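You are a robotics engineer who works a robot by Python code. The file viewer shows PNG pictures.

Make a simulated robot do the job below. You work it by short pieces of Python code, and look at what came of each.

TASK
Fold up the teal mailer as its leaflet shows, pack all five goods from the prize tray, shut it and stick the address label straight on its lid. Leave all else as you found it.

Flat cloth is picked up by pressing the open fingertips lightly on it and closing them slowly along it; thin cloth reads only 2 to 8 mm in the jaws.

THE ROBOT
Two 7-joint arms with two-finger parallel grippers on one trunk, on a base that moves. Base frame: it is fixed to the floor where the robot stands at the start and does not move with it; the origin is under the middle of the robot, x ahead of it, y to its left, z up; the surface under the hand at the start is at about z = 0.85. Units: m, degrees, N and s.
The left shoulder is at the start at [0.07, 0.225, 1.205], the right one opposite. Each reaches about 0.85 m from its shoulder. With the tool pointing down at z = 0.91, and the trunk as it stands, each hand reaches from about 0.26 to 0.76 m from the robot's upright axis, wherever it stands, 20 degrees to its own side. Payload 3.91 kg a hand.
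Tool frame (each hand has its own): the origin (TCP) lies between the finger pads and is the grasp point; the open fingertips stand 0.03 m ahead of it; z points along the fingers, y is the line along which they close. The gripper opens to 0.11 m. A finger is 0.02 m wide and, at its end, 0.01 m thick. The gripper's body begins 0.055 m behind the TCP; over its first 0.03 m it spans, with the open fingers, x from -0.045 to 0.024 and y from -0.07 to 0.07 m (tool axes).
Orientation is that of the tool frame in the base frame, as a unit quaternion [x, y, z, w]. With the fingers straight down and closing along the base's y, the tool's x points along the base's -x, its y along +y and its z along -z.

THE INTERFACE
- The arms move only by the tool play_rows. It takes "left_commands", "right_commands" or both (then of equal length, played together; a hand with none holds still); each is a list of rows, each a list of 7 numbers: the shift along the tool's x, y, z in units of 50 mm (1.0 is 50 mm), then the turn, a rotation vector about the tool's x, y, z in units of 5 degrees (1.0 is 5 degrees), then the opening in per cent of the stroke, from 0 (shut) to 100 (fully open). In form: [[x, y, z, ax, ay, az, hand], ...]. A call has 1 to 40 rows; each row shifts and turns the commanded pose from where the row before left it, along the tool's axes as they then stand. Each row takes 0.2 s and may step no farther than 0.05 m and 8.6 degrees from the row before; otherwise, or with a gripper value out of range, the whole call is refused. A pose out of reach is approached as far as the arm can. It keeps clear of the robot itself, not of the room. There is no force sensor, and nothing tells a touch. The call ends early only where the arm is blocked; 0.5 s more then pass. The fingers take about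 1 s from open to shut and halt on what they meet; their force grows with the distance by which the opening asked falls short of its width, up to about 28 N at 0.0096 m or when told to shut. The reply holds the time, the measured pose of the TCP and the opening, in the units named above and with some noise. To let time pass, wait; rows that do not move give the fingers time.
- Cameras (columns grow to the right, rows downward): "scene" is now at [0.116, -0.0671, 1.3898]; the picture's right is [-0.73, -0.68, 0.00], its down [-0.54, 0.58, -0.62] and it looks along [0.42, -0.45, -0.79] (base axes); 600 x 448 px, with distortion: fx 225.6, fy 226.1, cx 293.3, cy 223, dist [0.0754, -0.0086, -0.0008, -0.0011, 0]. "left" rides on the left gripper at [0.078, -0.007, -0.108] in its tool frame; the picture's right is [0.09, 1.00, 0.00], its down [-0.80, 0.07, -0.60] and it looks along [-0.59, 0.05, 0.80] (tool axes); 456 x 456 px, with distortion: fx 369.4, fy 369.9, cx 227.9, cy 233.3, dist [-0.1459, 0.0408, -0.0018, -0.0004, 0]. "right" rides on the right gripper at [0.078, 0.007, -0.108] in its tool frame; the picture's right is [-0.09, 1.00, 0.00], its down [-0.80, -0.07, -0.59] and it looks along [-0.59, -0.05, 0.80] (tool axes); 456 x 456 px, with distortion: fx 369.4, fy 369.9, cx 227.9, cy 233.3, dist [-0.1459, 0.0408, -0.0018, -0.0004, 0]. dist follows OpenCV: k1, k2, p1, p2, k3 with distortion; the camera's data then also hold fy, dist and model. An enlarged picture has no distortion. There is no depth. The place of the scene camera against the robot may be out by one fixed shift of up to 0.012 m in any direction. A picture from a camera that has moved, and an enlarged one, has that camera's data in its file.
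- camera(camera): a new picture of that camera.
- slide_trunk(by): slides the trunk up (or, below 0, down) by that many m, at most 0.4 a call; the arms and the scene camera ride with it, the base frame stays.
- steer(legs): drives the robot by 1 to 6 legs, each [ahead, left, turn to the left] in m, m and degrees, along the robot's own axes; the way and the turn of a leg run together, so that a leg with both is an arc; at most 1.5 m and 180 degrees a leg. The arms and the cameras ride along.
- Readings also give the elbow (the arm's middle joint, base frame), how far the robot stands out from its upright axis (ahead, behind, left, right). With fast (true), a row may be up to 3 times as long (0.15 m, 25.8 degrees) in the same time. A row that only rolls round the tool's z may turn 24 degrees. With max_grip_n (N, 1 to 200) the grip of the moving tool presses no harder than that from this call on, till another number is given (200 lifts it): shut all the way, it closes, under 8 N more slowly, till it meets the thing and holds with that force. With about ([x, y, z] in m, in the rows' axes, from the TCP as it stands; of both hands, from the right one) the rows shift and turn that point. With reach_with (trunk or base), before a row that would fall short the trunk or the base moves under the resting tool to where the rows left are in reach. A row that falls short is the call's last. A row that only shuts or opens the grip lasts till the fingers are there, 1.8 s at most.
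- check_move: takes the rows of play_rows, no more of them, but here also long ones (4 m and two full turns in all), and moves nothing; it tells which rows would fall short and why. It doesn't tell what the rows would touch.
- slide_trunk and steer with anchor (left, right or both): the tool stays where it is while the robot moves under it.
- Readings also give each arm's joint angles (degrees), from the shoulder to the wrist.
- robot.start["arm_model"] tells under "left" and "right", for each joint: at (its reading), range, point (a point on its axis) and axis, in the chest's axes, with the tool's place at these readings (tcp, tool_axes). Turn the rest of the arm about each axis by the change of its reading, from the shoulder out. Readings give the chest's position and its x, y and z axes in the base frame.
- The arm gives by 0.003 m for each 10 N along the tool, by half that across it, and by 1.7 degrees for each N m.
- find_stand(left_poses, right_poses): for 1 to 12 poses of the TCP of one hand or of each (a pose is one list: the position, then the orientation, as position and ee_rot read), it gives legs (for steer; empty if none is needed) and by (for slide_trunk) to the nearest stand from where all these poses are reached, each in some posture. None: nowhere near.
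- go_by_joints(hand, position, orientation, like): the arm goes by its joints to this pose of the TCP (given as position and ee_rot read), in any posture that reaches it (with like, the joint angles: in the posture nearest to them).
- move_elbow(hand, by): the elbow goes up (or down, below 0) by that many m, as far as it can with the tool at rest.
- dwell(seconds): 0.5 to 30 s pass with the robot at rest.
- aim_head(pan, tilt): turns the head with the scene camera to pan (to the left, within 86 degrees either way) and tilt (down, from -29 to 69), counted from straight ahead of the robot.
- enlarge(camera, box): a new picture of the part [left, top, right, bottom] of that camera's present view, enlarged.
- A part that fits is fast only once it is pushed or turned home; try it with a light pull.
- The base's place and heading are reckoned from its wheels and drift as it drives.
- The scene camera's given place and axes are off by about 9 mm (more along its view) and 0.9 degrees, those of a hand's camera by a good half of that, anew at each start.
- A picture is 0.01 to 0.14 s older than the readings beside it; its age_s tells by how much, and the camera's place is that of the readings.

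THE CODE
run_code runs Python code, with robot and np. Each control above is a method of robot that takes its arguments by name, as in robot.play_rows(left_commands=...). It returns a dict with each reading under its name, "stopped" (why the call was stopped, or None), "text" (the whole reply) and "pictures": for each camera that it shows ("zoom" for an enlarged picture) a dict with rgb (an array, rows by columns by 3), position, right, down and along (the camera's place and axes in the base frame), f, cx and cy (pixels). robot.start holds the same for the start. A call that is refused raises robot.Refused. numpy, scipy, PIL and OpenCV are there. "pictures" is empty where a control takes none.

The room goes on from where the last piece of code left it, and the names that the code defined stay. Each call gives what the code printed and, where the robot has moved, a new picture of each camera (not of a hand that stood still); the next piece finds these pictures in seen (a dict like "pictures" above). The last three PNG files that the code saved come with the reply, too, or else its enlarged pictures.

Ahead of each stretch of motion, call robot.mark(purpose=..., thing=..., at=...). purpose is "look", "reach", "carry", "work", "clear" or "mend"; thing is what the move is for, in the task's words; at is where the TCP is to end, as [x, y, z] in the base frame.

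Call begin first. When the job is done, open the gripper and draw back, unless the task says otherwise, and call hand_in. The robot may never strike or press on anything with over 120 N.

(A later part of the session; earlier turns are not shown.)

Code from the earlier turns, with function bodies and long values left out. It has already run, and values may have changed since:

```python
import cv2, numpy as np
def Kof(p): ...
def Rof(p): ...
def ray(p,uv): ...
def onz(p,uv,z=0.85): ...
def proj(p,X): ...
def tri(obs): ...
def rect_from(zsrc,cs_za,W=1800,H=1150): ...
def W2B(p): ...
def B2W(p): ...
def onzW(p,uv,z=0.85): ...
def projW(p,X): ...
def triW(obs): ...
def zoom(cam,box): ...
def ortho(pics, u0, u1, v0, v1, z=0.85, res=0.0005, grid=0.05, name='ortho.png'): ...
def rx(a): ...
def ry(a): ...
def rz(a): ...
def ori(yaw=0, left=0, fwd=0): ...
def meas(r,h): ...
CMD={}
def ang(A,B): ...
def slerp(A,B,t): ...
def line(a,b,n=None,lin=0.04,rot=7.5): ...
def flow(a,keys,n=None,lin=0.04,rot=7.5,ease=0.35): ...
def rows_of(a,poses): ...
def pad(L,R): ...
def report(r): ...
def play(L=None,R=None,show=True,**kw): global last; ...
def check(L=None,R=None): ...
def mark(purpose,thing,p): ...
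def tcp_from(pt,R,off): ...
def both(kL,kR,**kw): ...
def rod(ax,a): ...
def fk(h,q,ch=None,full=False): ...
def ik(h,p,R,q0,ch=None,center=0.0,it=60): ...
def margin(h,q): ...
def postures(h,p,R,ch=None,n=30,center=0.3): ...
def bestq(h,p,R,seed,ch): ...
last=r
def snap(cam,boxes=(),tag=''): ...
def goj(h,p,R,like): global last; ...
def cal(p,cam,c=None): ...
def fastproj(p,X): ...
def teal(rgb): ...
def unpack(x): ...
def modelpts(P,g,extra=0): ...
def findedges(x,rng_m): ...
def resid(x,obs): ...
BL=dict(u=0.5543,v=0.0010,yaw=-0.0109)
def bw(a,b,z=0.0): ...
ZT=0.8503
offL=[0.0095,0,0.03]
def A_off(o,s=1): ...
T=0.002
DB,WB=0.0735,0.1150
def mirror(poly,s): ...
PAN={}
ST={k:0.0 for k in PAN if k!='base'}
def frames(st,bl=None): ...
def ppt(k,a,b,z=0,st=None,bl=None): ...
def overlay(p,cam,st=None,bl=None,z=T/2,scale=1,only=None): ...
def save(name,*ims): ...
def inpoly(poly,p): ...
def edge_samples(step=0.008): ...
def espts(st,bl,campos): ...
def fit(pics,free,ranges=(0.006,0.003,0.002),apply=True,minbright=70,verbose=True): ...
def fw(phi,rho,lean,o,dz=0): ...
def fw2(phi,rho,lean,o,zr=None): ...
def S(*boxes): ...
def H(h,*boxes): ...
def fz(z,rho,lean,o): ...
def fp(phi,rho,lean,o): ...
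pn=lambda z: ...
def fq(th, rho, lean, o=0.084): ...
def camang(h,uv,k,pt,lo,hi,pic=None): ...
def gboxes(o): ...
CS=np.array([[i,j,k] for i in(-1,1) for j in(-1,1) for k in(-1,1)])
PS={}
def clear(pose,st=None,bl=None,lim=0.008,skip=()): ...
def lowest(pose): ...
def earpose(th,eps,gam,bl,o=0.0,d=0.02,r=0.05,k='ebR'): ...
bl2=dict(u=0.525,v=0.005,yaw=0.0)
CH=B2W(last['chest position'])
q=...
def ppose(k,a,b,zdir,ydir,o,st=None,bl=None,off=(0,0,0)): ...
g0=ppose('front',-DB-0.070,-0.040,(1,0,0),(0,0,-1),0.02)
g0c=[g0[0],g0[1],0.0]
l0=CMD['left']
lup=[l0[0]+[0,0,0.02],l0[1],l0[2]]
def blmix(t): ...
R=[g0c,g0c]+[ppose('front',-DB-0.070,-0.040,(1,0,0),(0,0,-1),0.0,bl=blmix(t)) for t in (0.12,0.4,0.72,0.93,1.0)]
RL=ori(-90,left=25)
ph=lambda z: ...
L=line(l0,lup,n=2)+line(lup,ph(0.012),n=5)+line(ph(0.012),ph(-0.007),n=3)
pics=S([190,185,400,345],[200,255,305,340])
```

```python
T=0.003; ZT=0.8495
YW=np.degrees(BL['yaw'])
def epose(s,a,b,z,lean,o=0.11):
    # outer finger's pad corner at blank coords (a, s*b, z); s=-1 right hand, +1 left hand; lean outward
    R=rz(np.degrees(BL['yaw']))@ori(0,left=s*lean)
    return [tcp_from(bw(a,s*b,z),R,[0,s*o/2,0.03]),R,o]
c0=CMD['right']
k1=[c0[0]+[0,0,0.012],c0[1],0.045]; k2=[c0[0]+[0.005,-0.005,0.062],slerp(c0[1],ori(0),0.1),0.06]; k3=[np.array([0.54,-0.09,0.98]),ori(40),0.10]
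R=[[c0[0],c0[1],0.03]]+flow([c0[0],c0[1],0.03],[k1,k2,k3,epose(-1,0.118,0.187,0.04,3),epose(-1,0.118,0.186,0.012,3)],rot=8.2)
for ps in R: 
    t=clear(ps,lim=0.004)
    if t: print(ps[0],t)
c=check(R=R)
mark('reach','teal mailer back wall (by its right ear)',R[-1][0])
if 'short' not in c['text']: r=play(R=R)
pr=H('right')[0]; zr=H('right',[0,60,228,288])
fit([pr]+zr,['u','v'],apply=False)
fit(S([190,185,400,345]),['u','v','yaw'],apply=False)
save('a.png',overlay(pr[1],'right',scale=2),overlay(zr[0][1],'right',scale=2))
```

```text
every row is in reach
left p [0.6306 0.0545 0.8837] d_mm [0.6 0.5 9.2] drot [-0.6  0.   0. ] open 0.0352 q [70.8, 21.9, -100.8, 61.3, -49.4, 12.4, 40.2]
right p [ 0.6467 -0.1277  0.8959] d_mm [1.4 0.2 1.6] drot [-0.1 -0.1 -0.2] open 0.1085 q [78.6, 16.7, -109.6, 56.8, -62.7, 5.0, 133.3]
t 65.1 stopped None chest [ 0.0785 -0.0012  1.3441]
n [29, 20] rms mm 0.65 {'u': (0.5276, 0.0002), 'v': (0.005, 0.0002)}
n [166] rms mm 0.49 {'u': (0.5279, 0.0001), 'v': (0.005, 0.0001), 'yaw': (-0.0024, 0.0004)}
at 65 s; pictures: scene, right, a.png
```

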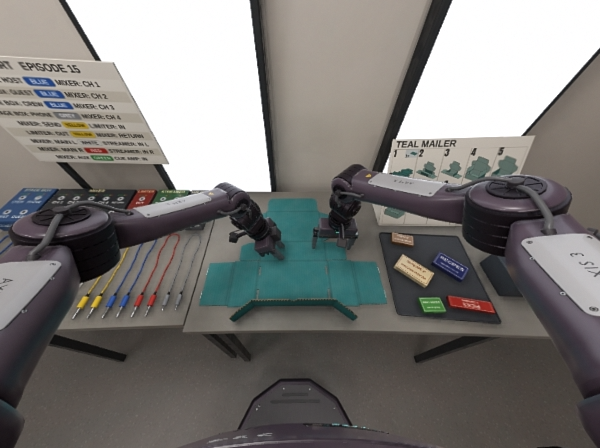

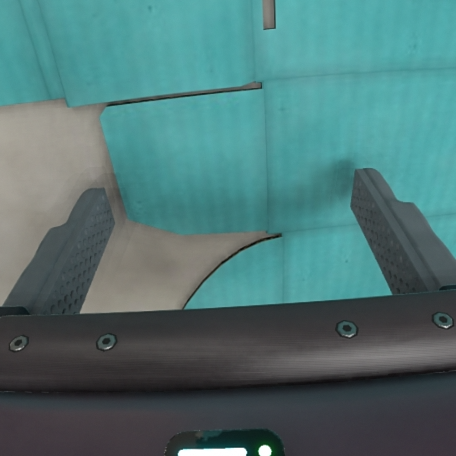

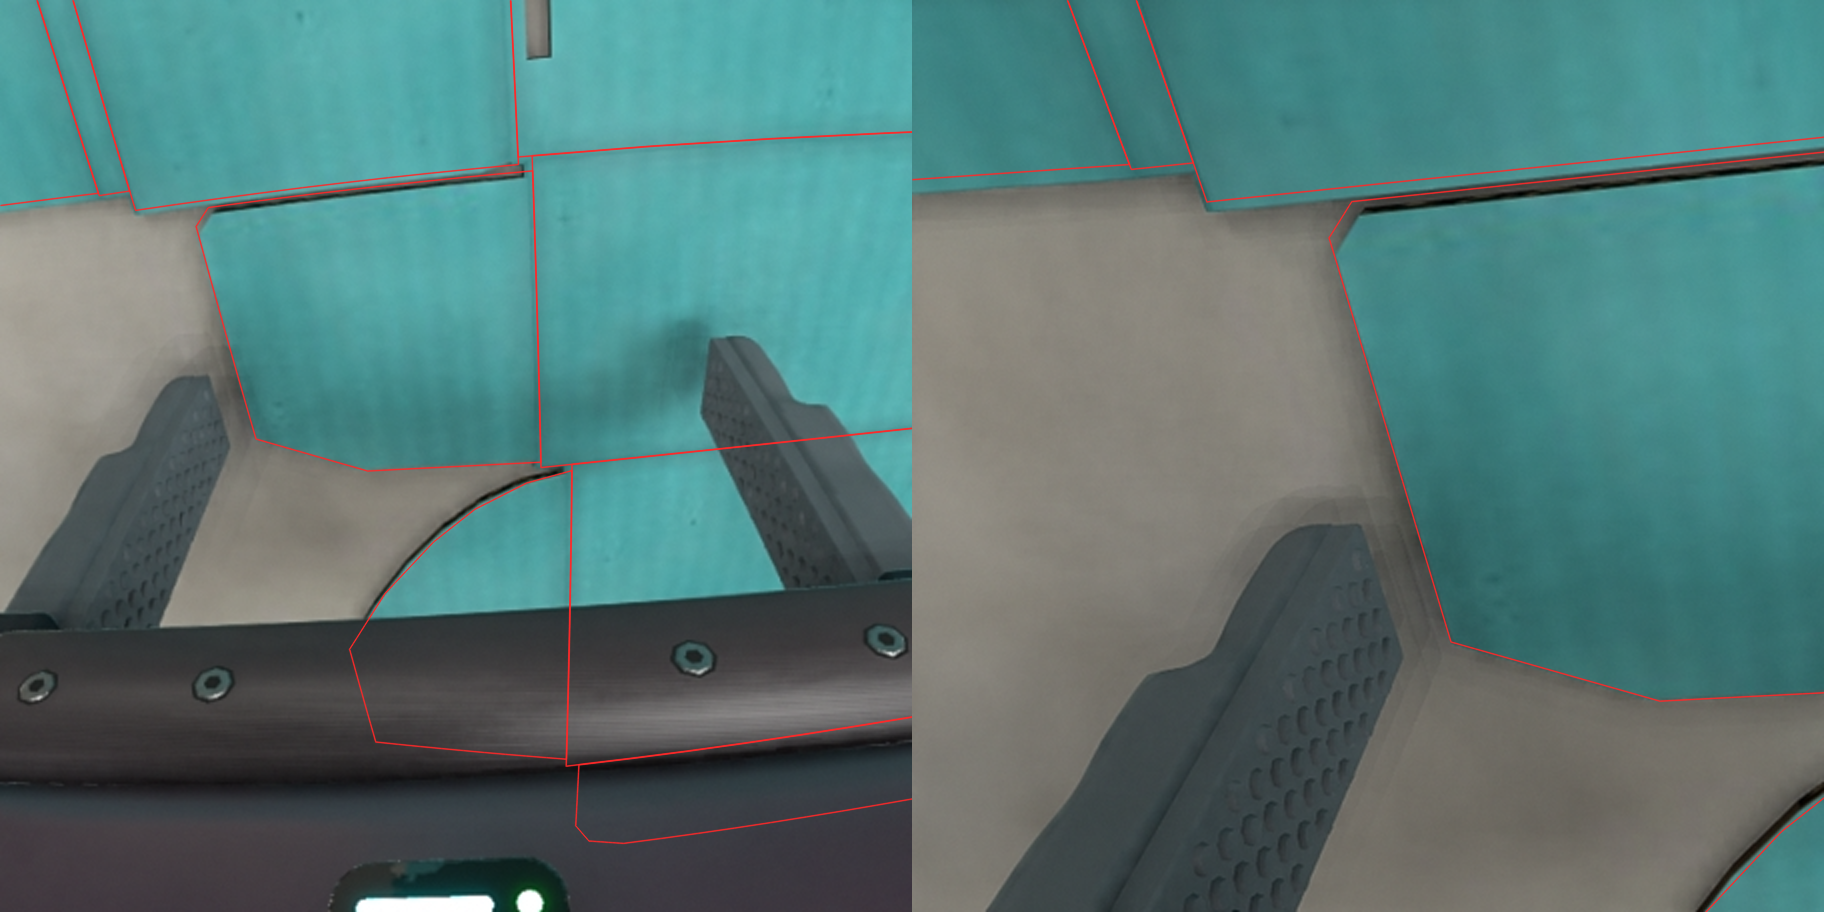

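```python
def earc(s,a,bc,phi,rho,lean,L0,o=0.11,z0=-0.001):
    return epose(s,a,bc+rho*np.cos(np.radians(phi)),z0+L0*np.sin(np.radians(phi)),lean,o)
R=[epose(-1,.118,.186,0.003,3),epose(-1,.118,.186,-0.001,3),epose(-1,.118,.182,-0.001,3),epose(-1,.118,.178,-0.001,3),epose(-1,.118,.178,-0.001,3)]
R+=[earc(-1,.118,.1122,ph,.0658,le,.068) for ph,le in [(3,3),(9,5),(16,8),(23,12),(30,16),(36,20)]]
mark('work','teal mailer back wall (lift its right ear)',R[-1][0])
r=play(R=R,max_grip_n=200)
pr=H('right')[0]; save('a.png',overlay(pr[1],'right',st={**ST,'ebR':35},scale=2))
```

```text
left p [0.6307 0.0545 0.8837] d_mm [0.7 0.4 9.2] drot [-0.2 -0.1 -0. ] open 0.0352 q [70.7, 21.7, -101.0, 60.8, -49.3, 12.5, 40.0]
right p [ 0.6458 -0.1241  0.9352] d_mm [ 0.4 -4.9 -0.3] drot [-0.7 -0.2 -0.1] open 0.1095 q [79.1, 28.6, -103.1, 66.5, -56.9, 13.1, 130.3]
t 67.7 stopped None chest [ 0.0773 -0.0033  1.3455]
at 68 s; pictures: scene, right, a.png
```

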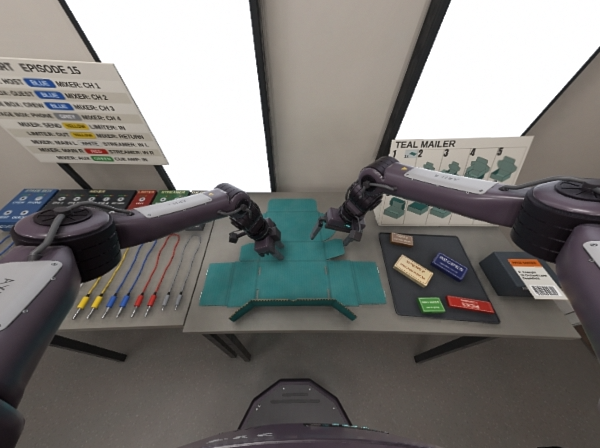

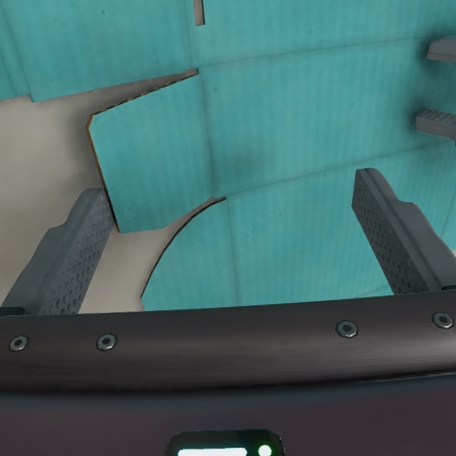

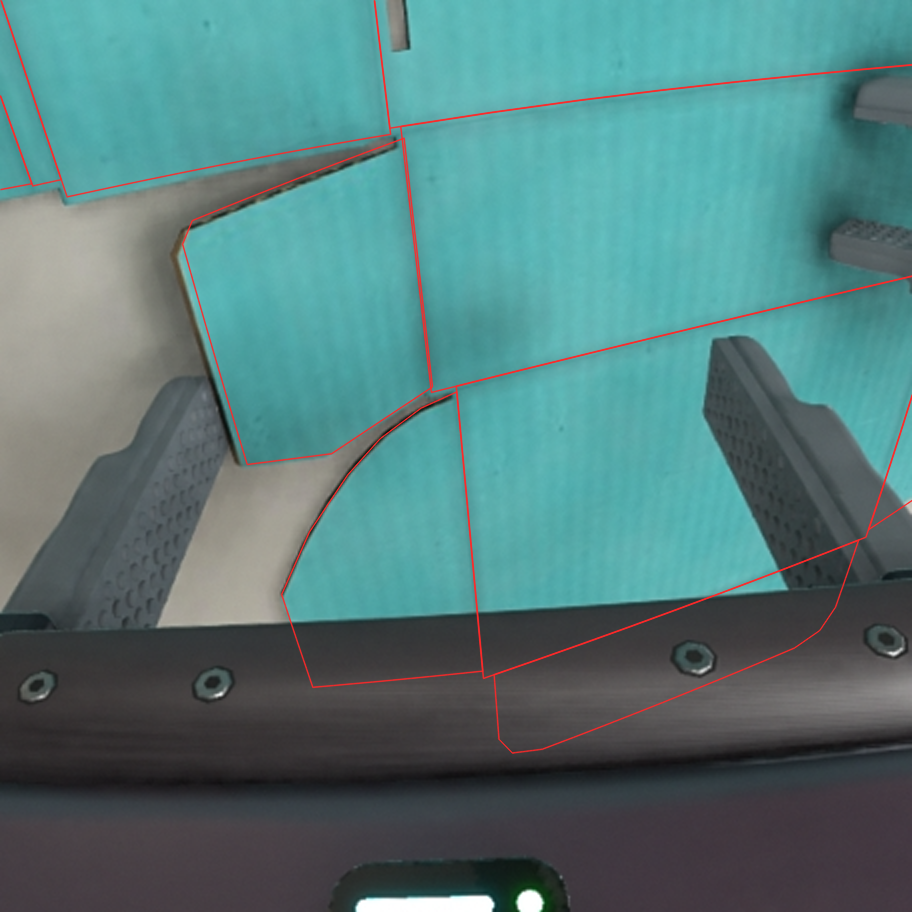

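```python
c0=CMD['right']
k=[earc(-1,.118,.1122,37,.078,26,.068,o=0.10),epose(-1,.12,.194,0.03,42,0.07),epose(-1,.122,.194,0.013,57,0.045)]
R=flow(c0,k,rot=7)+[epose(-1,.1235,.189,0.0095,58,0.045)]
mark('reach','teal mailer back wall (pinch its right ear)',R[-1][0])
for ps in R[-3:]: print(lowest(ps),clear(ps,st={**ST,'ebR':11},lim=0.004))
c=check(R=R)
if 'short' not in c['text']: r=play(R=R)
pr=H('right')[0]; ST['ebR']=11; save('a.png',overlay(pr[1],'right',scale=2))
```

```text
{'body': 35, 'wrist': 85, 'cam': 92} 
{'body': 19, 'wrist': 68, 'cam': 76} 
{'body': 14, 'wrist': 62, 'cam': 71} tip-/table 1
every row is in reach
left p [0.6307 0.0545 0.8837] d_mm [0.7 0.4 9.2] drot [-0.3 -0.  -0. ] open 0.0352 q [70.7, 21.7, -100.9, 60.9, -49.3, 12.5, 40.0]
right p [ 0.651  -0.199   0.8947] d_mm [ 0.3 -1.3  0.7] drot [-0.1 -0.   0.1] open 0.0453 q [63.5, 31.1, -102.1, 37.1, -37.3, 61.8, 112.2]
t 69.9 stopped None chest [ 0.0782 -0.002   1.3455]
at 70 s; pictures: scene, right, a.png
```

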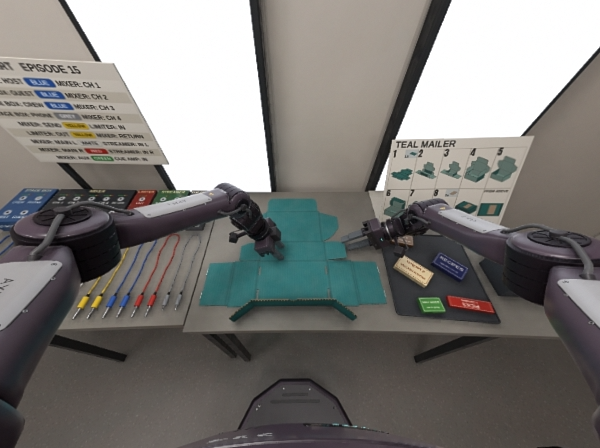

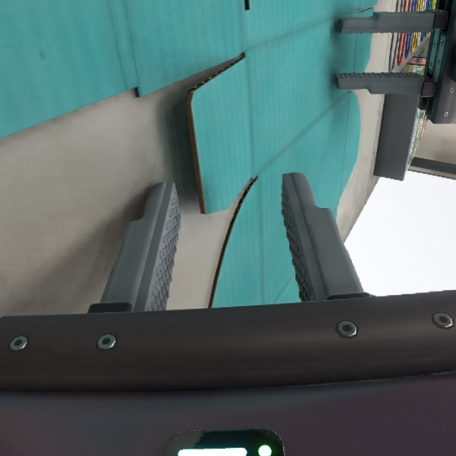

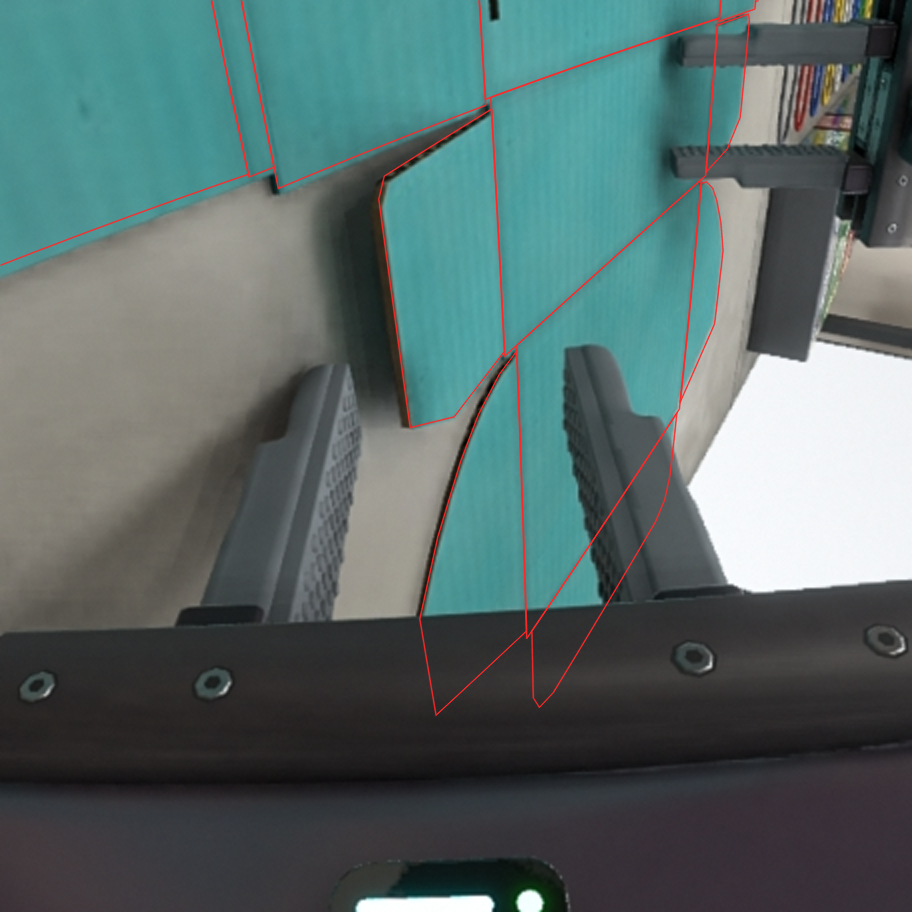

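```python
gp,_=earpose(0,45,0,BL,o=0.0)
def shifty(ps,o,s=-1): return [ps[0]-ps[1][:,1]*s*(o/2-0.0015),ps[1],o]   # lower finger stays on the panel
R=[epose(-1,.1235,.178,0.009,58,0.045),epose(-1,.1235,.166,0.0095,58,0.045),epose(-1,.1235,.153,0.0105,57,0.045),epose(-1,.1235,.141,0.012,54,0.045),epose(-1,.1235,.132,0.0135,49,0.045),shifty(gp,0.045)]
print(R[-2][0],R[-1][0],gp[0])
R+=[[shifty(gp,0.040)[0],gp[1],0.025],[shifty(gp,0.027)[0],gp[1],0.010],[shifty(gp,0.014)[0],gp[1],0.0],[shifty(gp,0.005)[0],gp[1],0.0],gp,gp]
mark('reach','teal mailer back wall (pinch its right ear)',gp[0])
r=play(R=R)
ST['ebR']=45
pr=H('right')[0]; save('a.png',overlay(pr[1],'right',scale=2))
RLh=ori(-90+YW,left=27)
ph=lambda z,o=0.11:[tcp_from(bw(0.0,0.192,z),RLh,offL),RLh,o]
l0=CMD['left']
L=flow(l0,[[l0[0]+[-0.003,0.003,0.022],l0[1],0.04],ph(0.02),ph(0.008)],n=7)+line(ph(0.008),ph(-0.008),n=3)
for th in (0,30,60,90,120,140,155):
    print(th,clear(ph(0.003),st={**ST,'back':th},skip=[('tip','soL'),('tip','stL'),('tip','siL'),('fin','siL')]))
c=check(L=L)
```

```text
[ 0.6508 -0.1351  0.8997] [ 0.6508 -0.1279  0.9012] [ 0.6508 -0.1427  0.8864]
left p [0.6308 0.0545 0.8837] d_mm [0.8 0.5 9.2] drot [-0.3  0.   0.1] open 0.0352 q [70.7, 21.7, -100.9, 60.9, -49.3, 12.5, 40.1]
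right p [ 0.6506 -0.1427  0.8869] d_mm [-0.2  0.   0.5] drot [ 0.2 -0.2 -0.1] open 0.0024 q [65.4, 30.8, -97.5, 49.8, -42.9, 38.6, 115.6]
t 72.5 stopped None chest [ 0.0781 -0.0021  1.3456]
0 tip+/table 3, tip-/table 3
30 tip+/table 3, tip-/table 3
60 tip+/table 3, tip-/table 3
90 tip+/table 3, tip+/ebL 7, fin+/ebL 2, tip-/table 3
120 tip+/table 3, tip+/ebL -3, fin+/ebL 2, tip-/table 3
140 tip+/table 3, tip+/ebL -5, tip-/table 3
155 tip+/table 3, tip+/ebL -2, tip-/table 3
every row is in reach
at 73 s; pictures: scene, right, a.png
```

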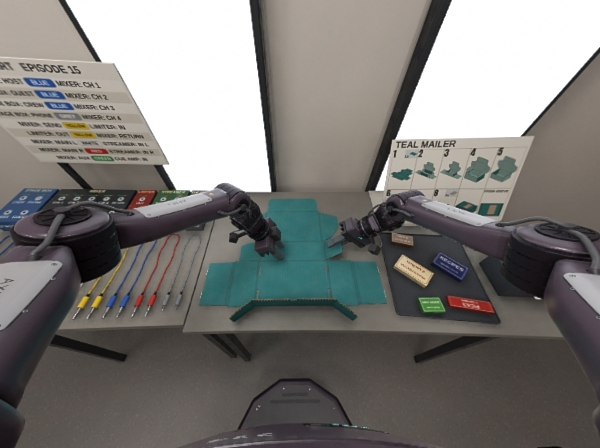

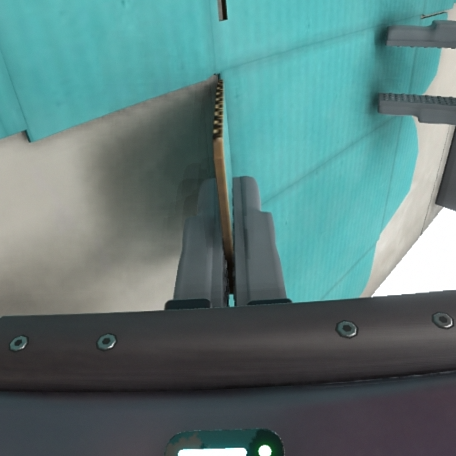

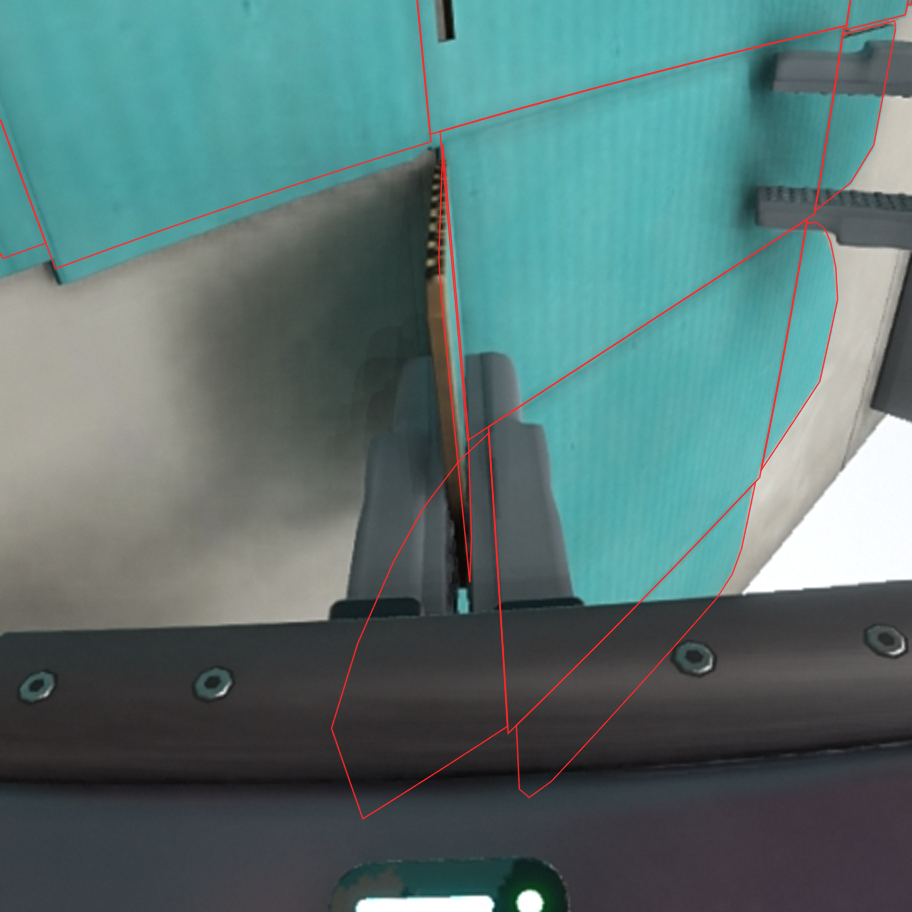

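```python
ph=lambda z,o=0.11:[tcp_from(bw(0.0,0.211,z),RLh,offL),RLh,o]
L=flow(l0,[[l0[0]+[-0.003,0.003,0.022],l0[1],0.04],ph(0.022),ph(0.008)],n=7)+line(ph(0.008),ph(-0.008),n=3)
for th in (90,120,140,155): print(th,clear(ph(0.003),st={**ST,'back':th},skip=[('tip','stL'),('tip','siL'),('fin','siL'),('tip+','table'),('tip-','table')]))
mark('reach','teal mailer (hold left side panel)',L[-1][0])
r=play(L=L)
def earpose(th,eps,gam,bl,o=0.0,d=0.02,r=0.05,k='ebR',pv=0.022):
    st={**ST,'back':th,k:eps}; Rp,t=frames(st,bl)[k]; g=np.radians(gam)
    hh=Rp@np.array([np.sin(g),-np.cos(g),0]); n=Rp[:,2]; z=-hh; y=n; x=np.cross(y,z)
    R=np.array([x,y,z]).T
    piv=Rp@np.array([DB+r,-(0.1122+d+pv),0])+t
    return [piv-z*(0.03-pv),R,o],st
KT=np.array([(0,45,0),(15,42,5),(30,36,12),(45,28,22),(60,20,30),(75,10,35),(90,2,37),(105,-4,37),(120,-10,36),(135,-18,34),(150,-28,32),(158,-35,31)],float)
def bpath(th): return earpose(th,np.interp(th,KT[:,0],KT[:,1]),np.interp(th,KT[:,0],KT[:,2]),BL)
R=[bpath(th)[0] for th in (2,6,11,17,23,29,35,41,47,53,59,65,71,77,83,89,95,100)]
for th in (45,60,75,90,105,135,150): ps,st=bpath(th); print(th,lowest(ps),clear(ps,st,skip=[('tip','ebR'),('fin','ebR')]))
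c=check(R=R)
mark('work','teal mailer back wall',R[-1][0])
if 'short' not in c['text']: r=play(R=R,max_grip_n=12)
ST.update(bpath(100)[1])
pics=S([190,160,400,345]); fit(pics,['u','v','yaw'],apply=False)
save('b.png',overlay(pics[0][1],'scene',scale=1.5),overlay(H('right')[0][1],'right',scale=1.5))
```

```text
90 tip-/soL 8
120 tip-/soL 8
140 tip-/soL 8
155 tip-/soL 8
Traceback (most recent call last):
  File "code45", line 6, in <module>
    r=play(L=L)
  File "code12", line 58, in play
    r=robot.play_rows(**a,**kw); last=r
Refused: row 4 steps farther than a row can; nothing moved
at 73 s; pictures: scene
```

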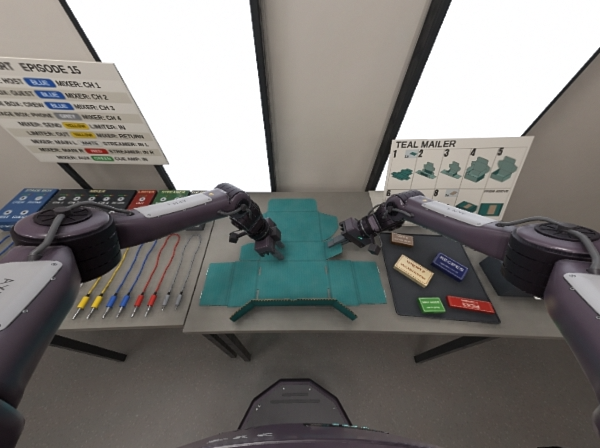

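```python
_flow=flow
def okstep(a,poses):
    seq=[a]+poses
    return all(np.linalg.norm(np.array(seq[i+1][0])-seq[i][0])<0.0495 and ang(seq[i][1],seq[i+1][1])<8.55 for i in range(len(poses)))
def flow(a,keys,n=None,**kw):
    if n is None: return _flow(a,keys,**kw)
    while True:
        o=_flow(a,keys,n=n,**kw)
        if okstep(a,o): return o
        n+=1
def dense(a,poses):
    out=[]
    for p in poses: out+=line(a,p,lin=0.049,rot=8.4); a=p
    return out
L=flow(l0,[[l0[0]+[-0.003,0.003,0.022],l0[1],0.04],ph(0.022),ph(0.008)],n=8)+line(ph(0.008),ph(-0.008),n=3)
mark('reach','teal mailer (hold left side panel)',L[-1][0])
r=play(L=L)
def earpose(th,eps,gam,bl,o=0.0,d=0.02,r=0.05,k='ebR',pv=0.022):
    st={**ST,'back':th,k:eps}; Rp,t=frames(st,bl)[k]; g=np.radians(gam)
    hh=Rp@np.array([np.sin(g),-np.cos(g),0]); n=Rp[:,2]; z=-hh; y=n; x=np.cross(y,z)
    R=np.array([x,y,z]).T
    piv=Rp@np.array([DB+r,-(0.1122+d+pv),0])+t
    return [piv-z*(0.03-pv),R,o],st
KT=np.array([(0,45,0),(15,42,5),(30,36,12),(45,28,22),(60,20,30),(75,10,35),(90,2,37),(105,-4,37),(120,-10,36),(135,-18,34),(150,-28,32),(158,-35,31)],float)
def bpath(th): return earpose(th,np.interp(th,KT[:,0],KT[:,1]),np.interp(th,KT[:,0],KT[:,2]),BL)
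R=dense(CMD['right'],[bpath(th)[0] for th in (2,6,11,17,23,29,35,41,47,53,59,65,71,77,83,89,95,100)])
for th in (45,60,75,90,105,135,150): ps,st=bpath(th); print(th,lowest(ps),clear(ps,st,skip=[('tip','ebR'),('fin','ebR')]))
c=check(R=R)
mark('work','teal mailer back wall',R[-1][0])
if 'short' not in c['text']: r=play(R=R,max_grip_n=12)
ST.update(bpath(100)[1])
pics=S([190,160,400,345]); fit(pics,['u','v','yaw'],apply=False)
save('b.png',overlay(pics[0][1],'scene',scale=1.5),overlay(H('right')[0][1],'right',scale=1.5))
```

```text
left p [0.5273 0.2211 0.8833] d_mm [-0.6 -0.1 10.8] drot [-0.5  0.1 -0.2] open 0.1098 q [67.1, 56.2, -101.2, 88.4, -45.5, 12.3, 29.8]
right p [ 0.6507 -0.1427  0.887 ] d_mm [-0.2  0.1  0.6] drot [ 0.2 -0.3 -0.1] open 0.0024 q [65.4, 30.7, -97.6, 49.5, -42.9, 38.6, 115.6]
t 75.0 stopped None chest [ 0.0773 -0.0022  1.3459]
45 {'body': 30, 'wrist': 64, 'cam': 41} 
60 {'body': 39, 'wrist': 67, 'cam': 35} 
75 {'body': 52, 'wrist': 73, 'cam': 32} 
90 {'body': 69, 'wrist': 84, 'cam': 37} 
105 {'body': 51, 'wrist': 72, 'cam': 32} 
135 {'body': 24, 'wrist': 60, 'cam': 42} 
150 {'body': 23, 'wrist': 69, 'cam': 65} 
every row is in reach
left p [0.5274 0.2202 0.8831] d_mm [-0.5 -1.  10.6] drot [-0.3  0.1 -1.2] open 0.1098 q [69.3, 55.9, -103.8, 88.4, -44.9, 13.4, 29.8]
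right p [ 0.5914 -0.157   0.9059] d_mm [-1.5 -1.4  0.6] drot [ 0.3  0.3 -0.4] open 0.0171 q [72.5, 47.5, -117.6, 76.3, -10.3, 38.1, 37.3]
t 79.0 stopped None chest [ 0.0766 -0.0037  1.3427]
n [48] rms mm 0.72 {'u': (0.5228, 0.0002), 'v': (0.0036, 0.0002), 'yaw': (-0.033, 0.0011)}
at 79 s; pictures: scene, right, left, b.png
```

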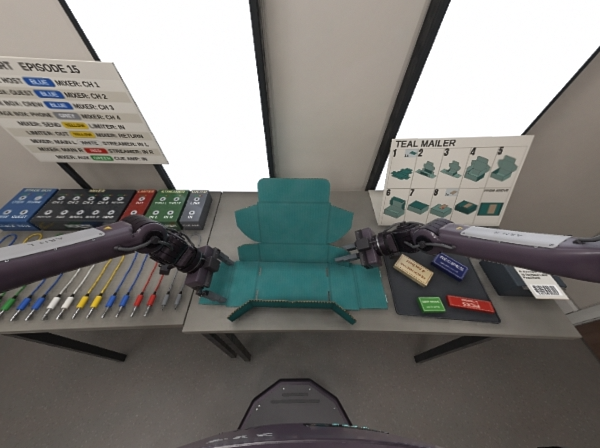

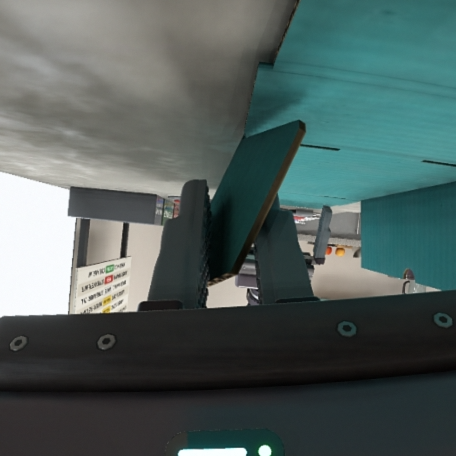

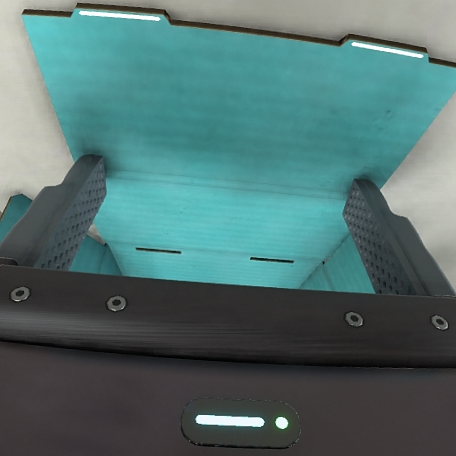

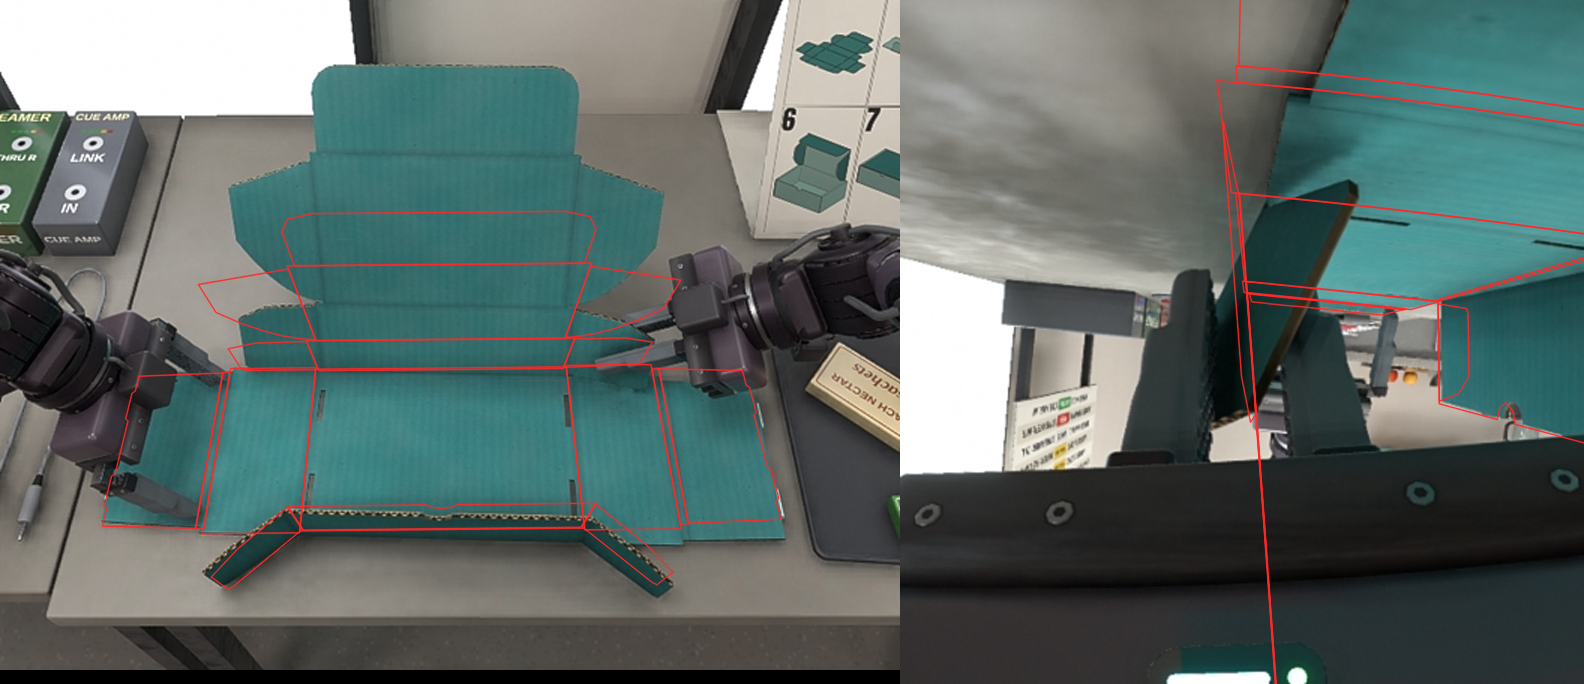

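```python
ST['back']=76; ST['ebR']=20; ST['lid']=0; BL.update(u=0.5228,v=0.0036,yaw=-0.033)
pics=S([190,160,400,345],[290,230,400,340],[220,170,365,275])
fit(pics,['u','v','yaw','back','lid','tuck','efL','efR'],ranges=(0.015,0.008,0.005,0.003,0.002),minbright=50)
save('b.png',overlay(pics[0][1],'scene',scale=1.5),overlay(pics[1][1],'scene',scale=1.5))
save('a.png',overlay(H('right')[0][1],'right',scale=2))
```

```text
n [181, 62, 106] rms mm 0.64 {'u': (0.5212, 0.0001), 'v': (0.0042, 0.0001), 'yaw': (-0.0343, 0.0005), 'back': (68.1482, 0.1642), 'lid': (1.2709, 0.2789), 'tuck': (-2.8097, 0.5138), 'efL': (-35.4109, 0.4177), 'efR': (-35.8086, 0.2957)}
at 79 s; pictures: b.png, a.png
```

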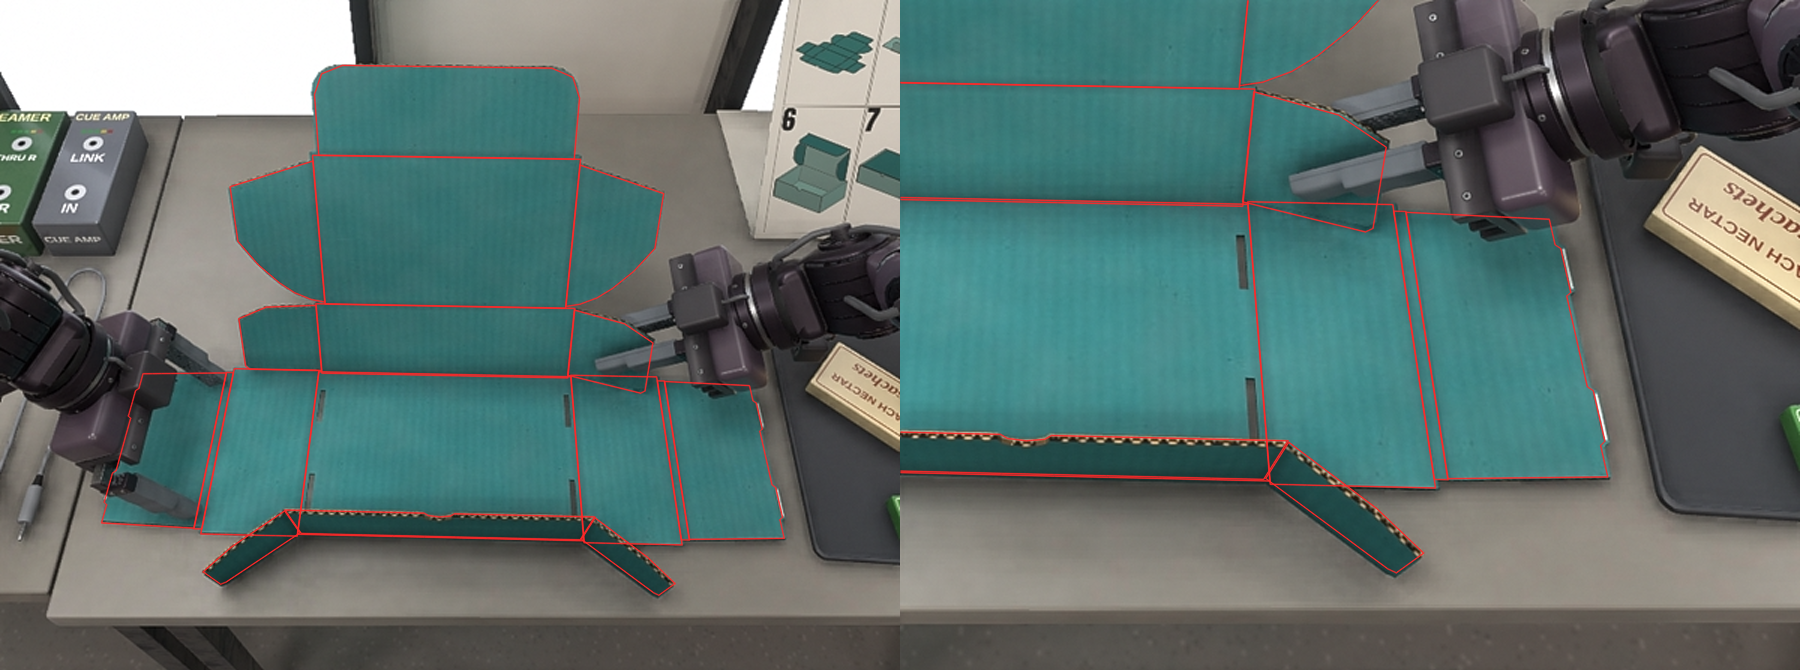

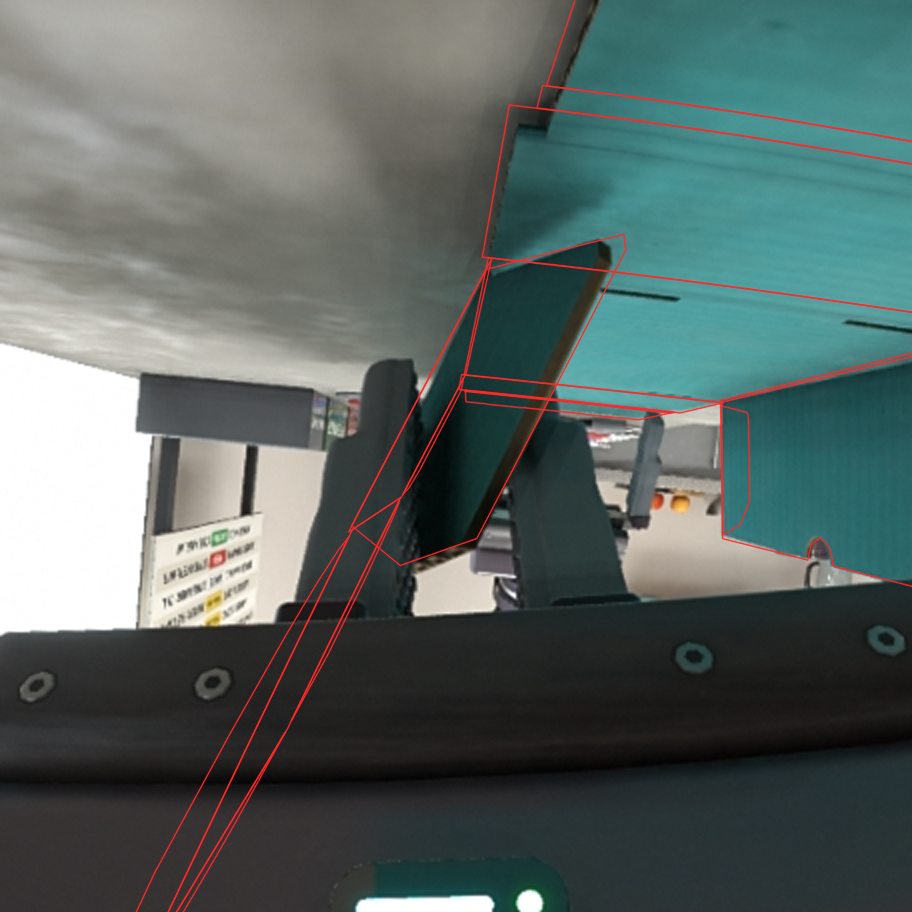

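```python
BL.update(u=0.5255,v=0.0047,yaw=-0.013)
R=line(CMD['right'],bpath(100)[0],n=2)+[bpath(100)[0]]*2
mark('work','teal mailer back wall',R[-1][0])
r=play(R=R,max_grip_n=200)
ST.update(bpath(97)[1])
pics=S([190,160,400,345],[290,230,400,340]); fit(pics,['u','v','yaw'],ranges=(0.008,0.005,0.003))
save('b.png',overlay(pics[0][1],'scene',scale=1.5),overlay(H('right')[0][1],'right',scale=1.5))
```

```text
left p [0.5269 0.2216 0.884 ] d_mm [-1.   0.4 11.5] drot [-0.4  0.2 -0.3] open 0.1098 q [69.2, 56.1, -103.7, 88.6, -44.7, 13.0, 30.6]
right p [ 0.5891 -0.1577  0.906 ] d_mm [ 0.  -1.   0.7] drot [-0.2  0.3  0.1] open 0.0030 q [72.6, 47.9, -117.7, 77.4, -10.5, 36.9, 37.1]
t 79.9 stopped None chest [ 0.0766 -0.0034  1.3427]
n [91, 60] rms mm 0.80 {'u': (0.525, 0.0001), 'v': (0.0039, 0.0001), 'yaw': (-0.022, 0.0005)}
at 80 s; pictures: scene, right, b.png
```

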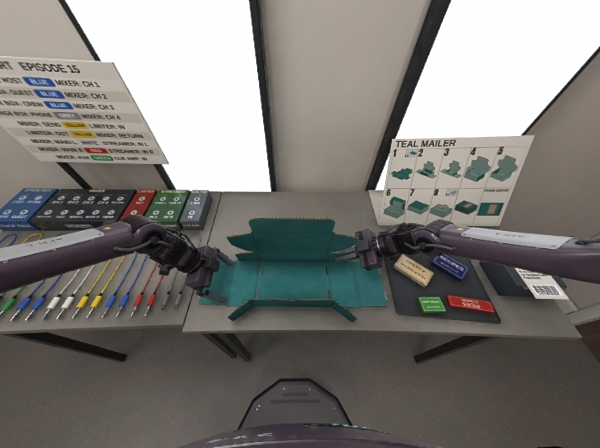

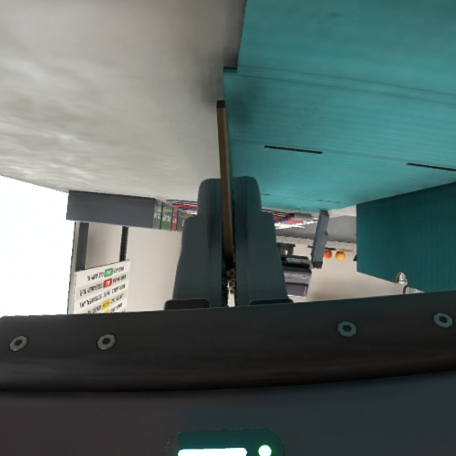

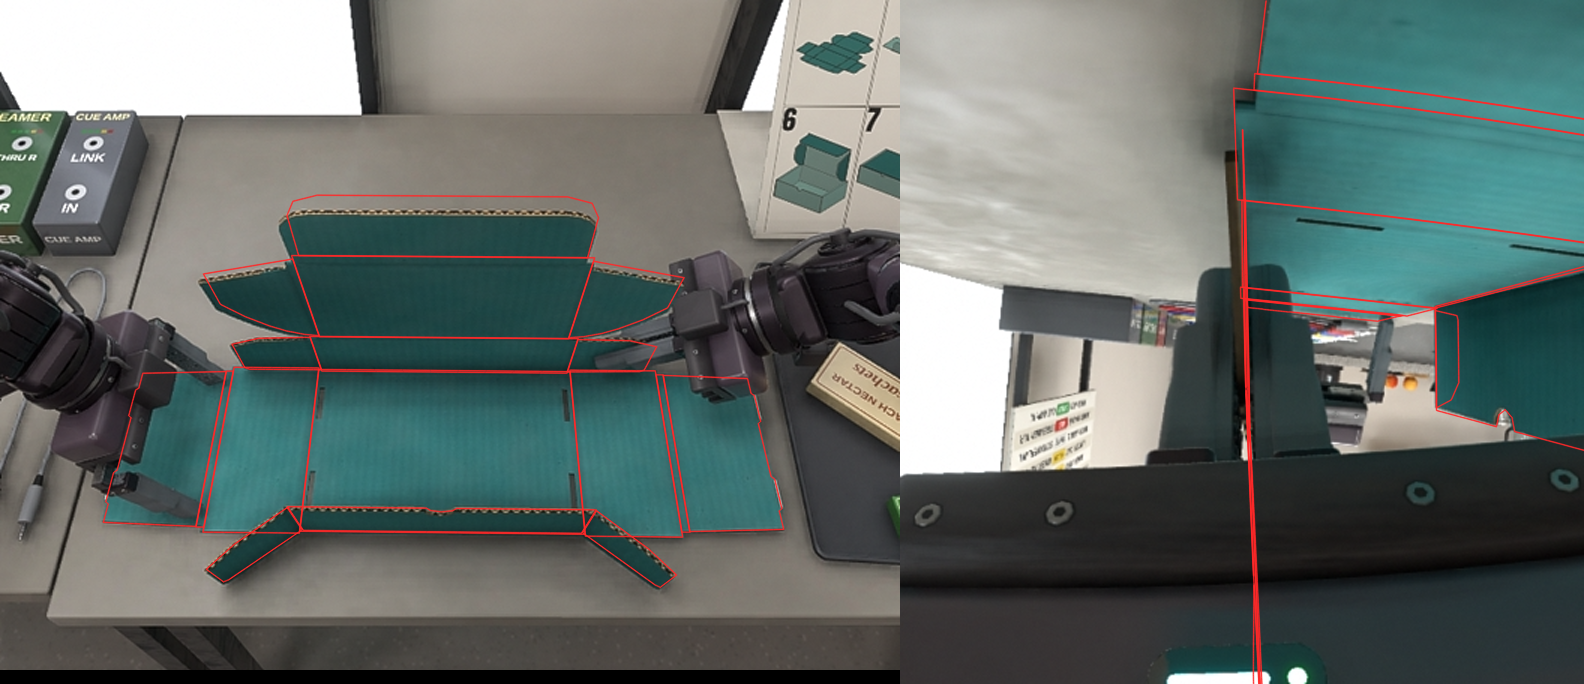

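```python
BL.update(u=0.5255,v=0.0047,yaw=-0.016)
def bp2(th,dz=-0.002):
    ps=bpath(th)[0]; return [ps[0]+[0,0,dz],ps[1],ps[2]]
R=dense(CMD['right'],[bp2(th) for th in (104,110,116,122,128,134,140,146,151)])
c=check(R=R)
mark('work','teal mailer back wall',R[-1][0])
if 'short' not in c['text']: r=play(R=R)
ST.update(bpath(148)[1]); ST['tuck']=0; ST['lid']=0
pics=S([190,190,400,375])
save('b.png',overlay(pics[0][1],'scene',scale=1.5),overlay(H('right')[0][1],'right',scale=1.5))
save('a.png',overlay(H('left')[0][1],'left',scale=1.5))
```

```text
every row is in reach
left p [0.5271 0.2212 0.884 ] d_mm [-0.9  0.  11.5] drot [-0.5  0.1 -1. ] open 0.1098 q [69.0, 55.6, -103.9, 88.0, -44.5, 13.3, 29.8]
right p [ 0.5639 -0.1549  0.8988] d_mm [ 3.4 -4.1  2.9] drot [ 0.6  0.4 -0.4] open 0.0057 q [72.9, 53.6, -124.2, 90.2, 2.2, 19.2, -15.8]
t 82.2 stopped None chest [ 0.0793 -0.0035  1.3465]
at 84 s; pictures: scene, right, b.png, a.png
```

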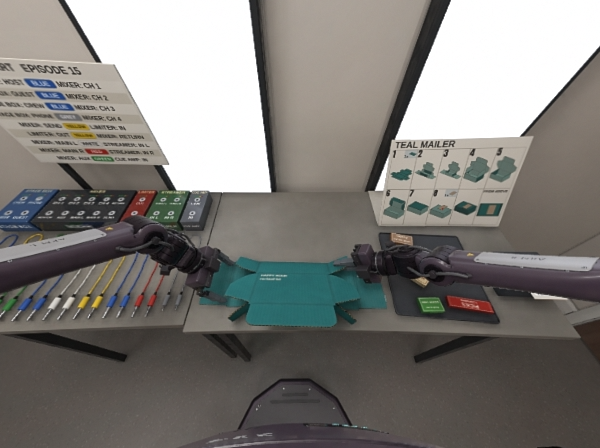

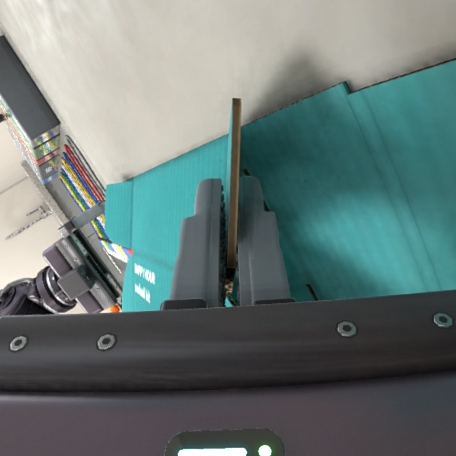

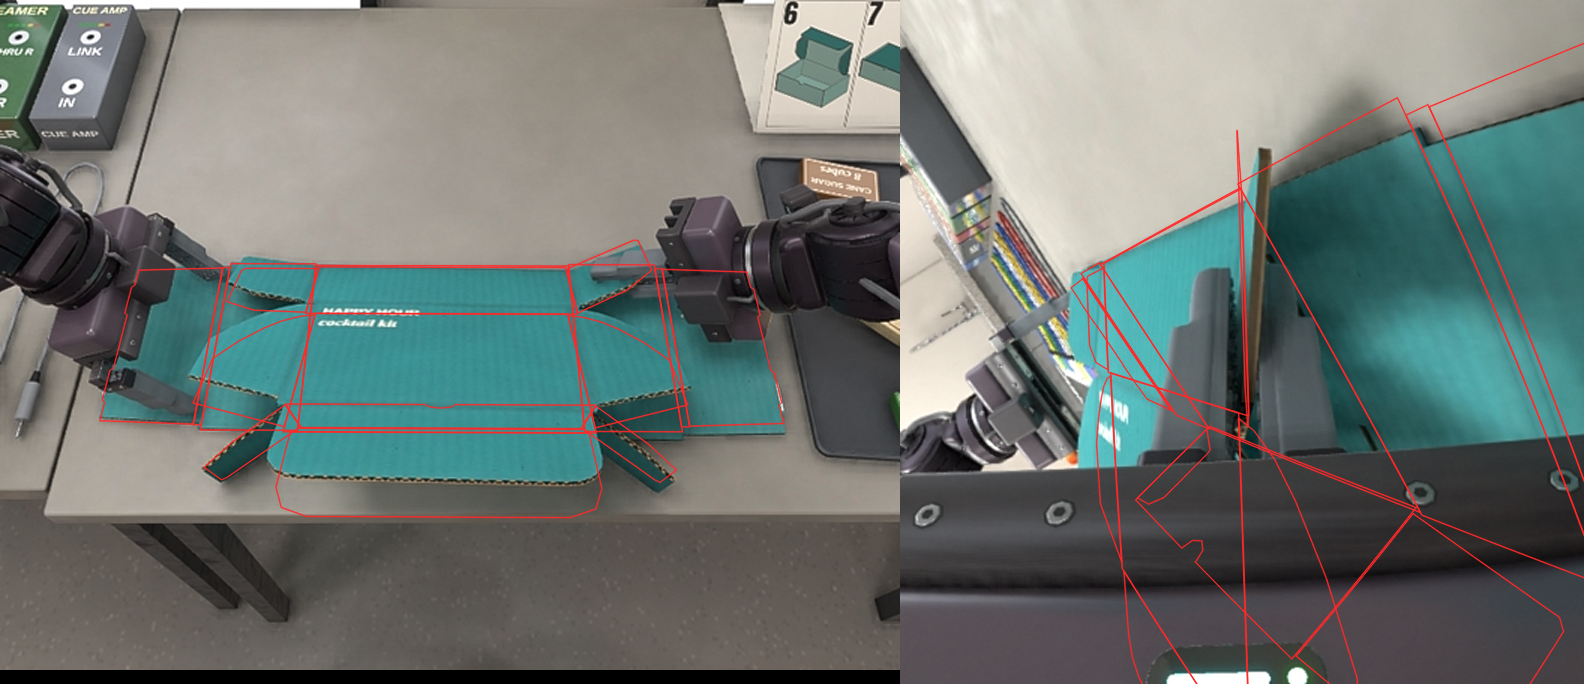

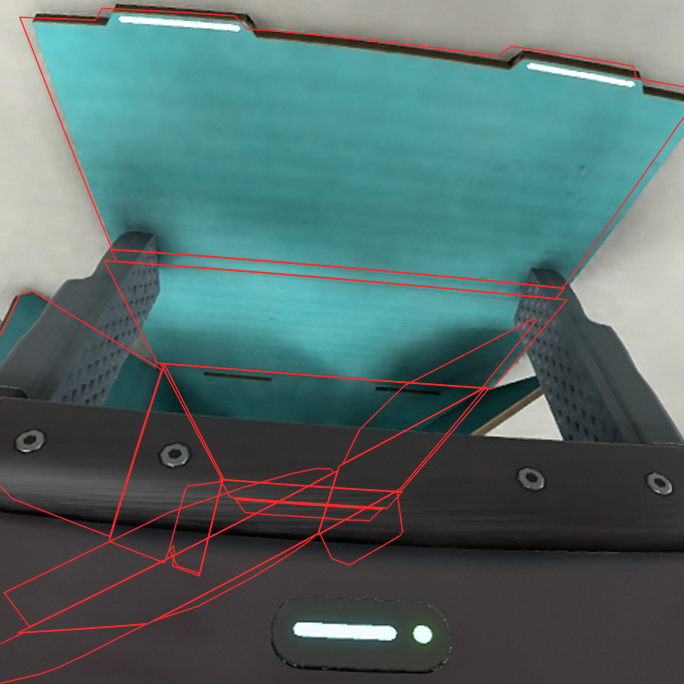

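```python
ST['back']=138; ST['ebL']=-10
pics=S([190,190,400,375],[230,260,360,350])
fit(pics,['u','v','yaw','back'],ranges=(0.01,0.006,0.003,0.002),minbright=45)
save('b.png',overlay(pics[0][1],'scene',scale=1.5),overlay(H('right')[0][1],'right',scale=1.5))
```

```text
n [91, 44] rms mm 0.85 {'u': (0.5228, 0.0001), 'v': (0.0045, 0.0001), 'yaw': (-0.0365, 0.0004), 'back': (134.3116, 0.3516)}
at 84 s; pictures: b.png
```

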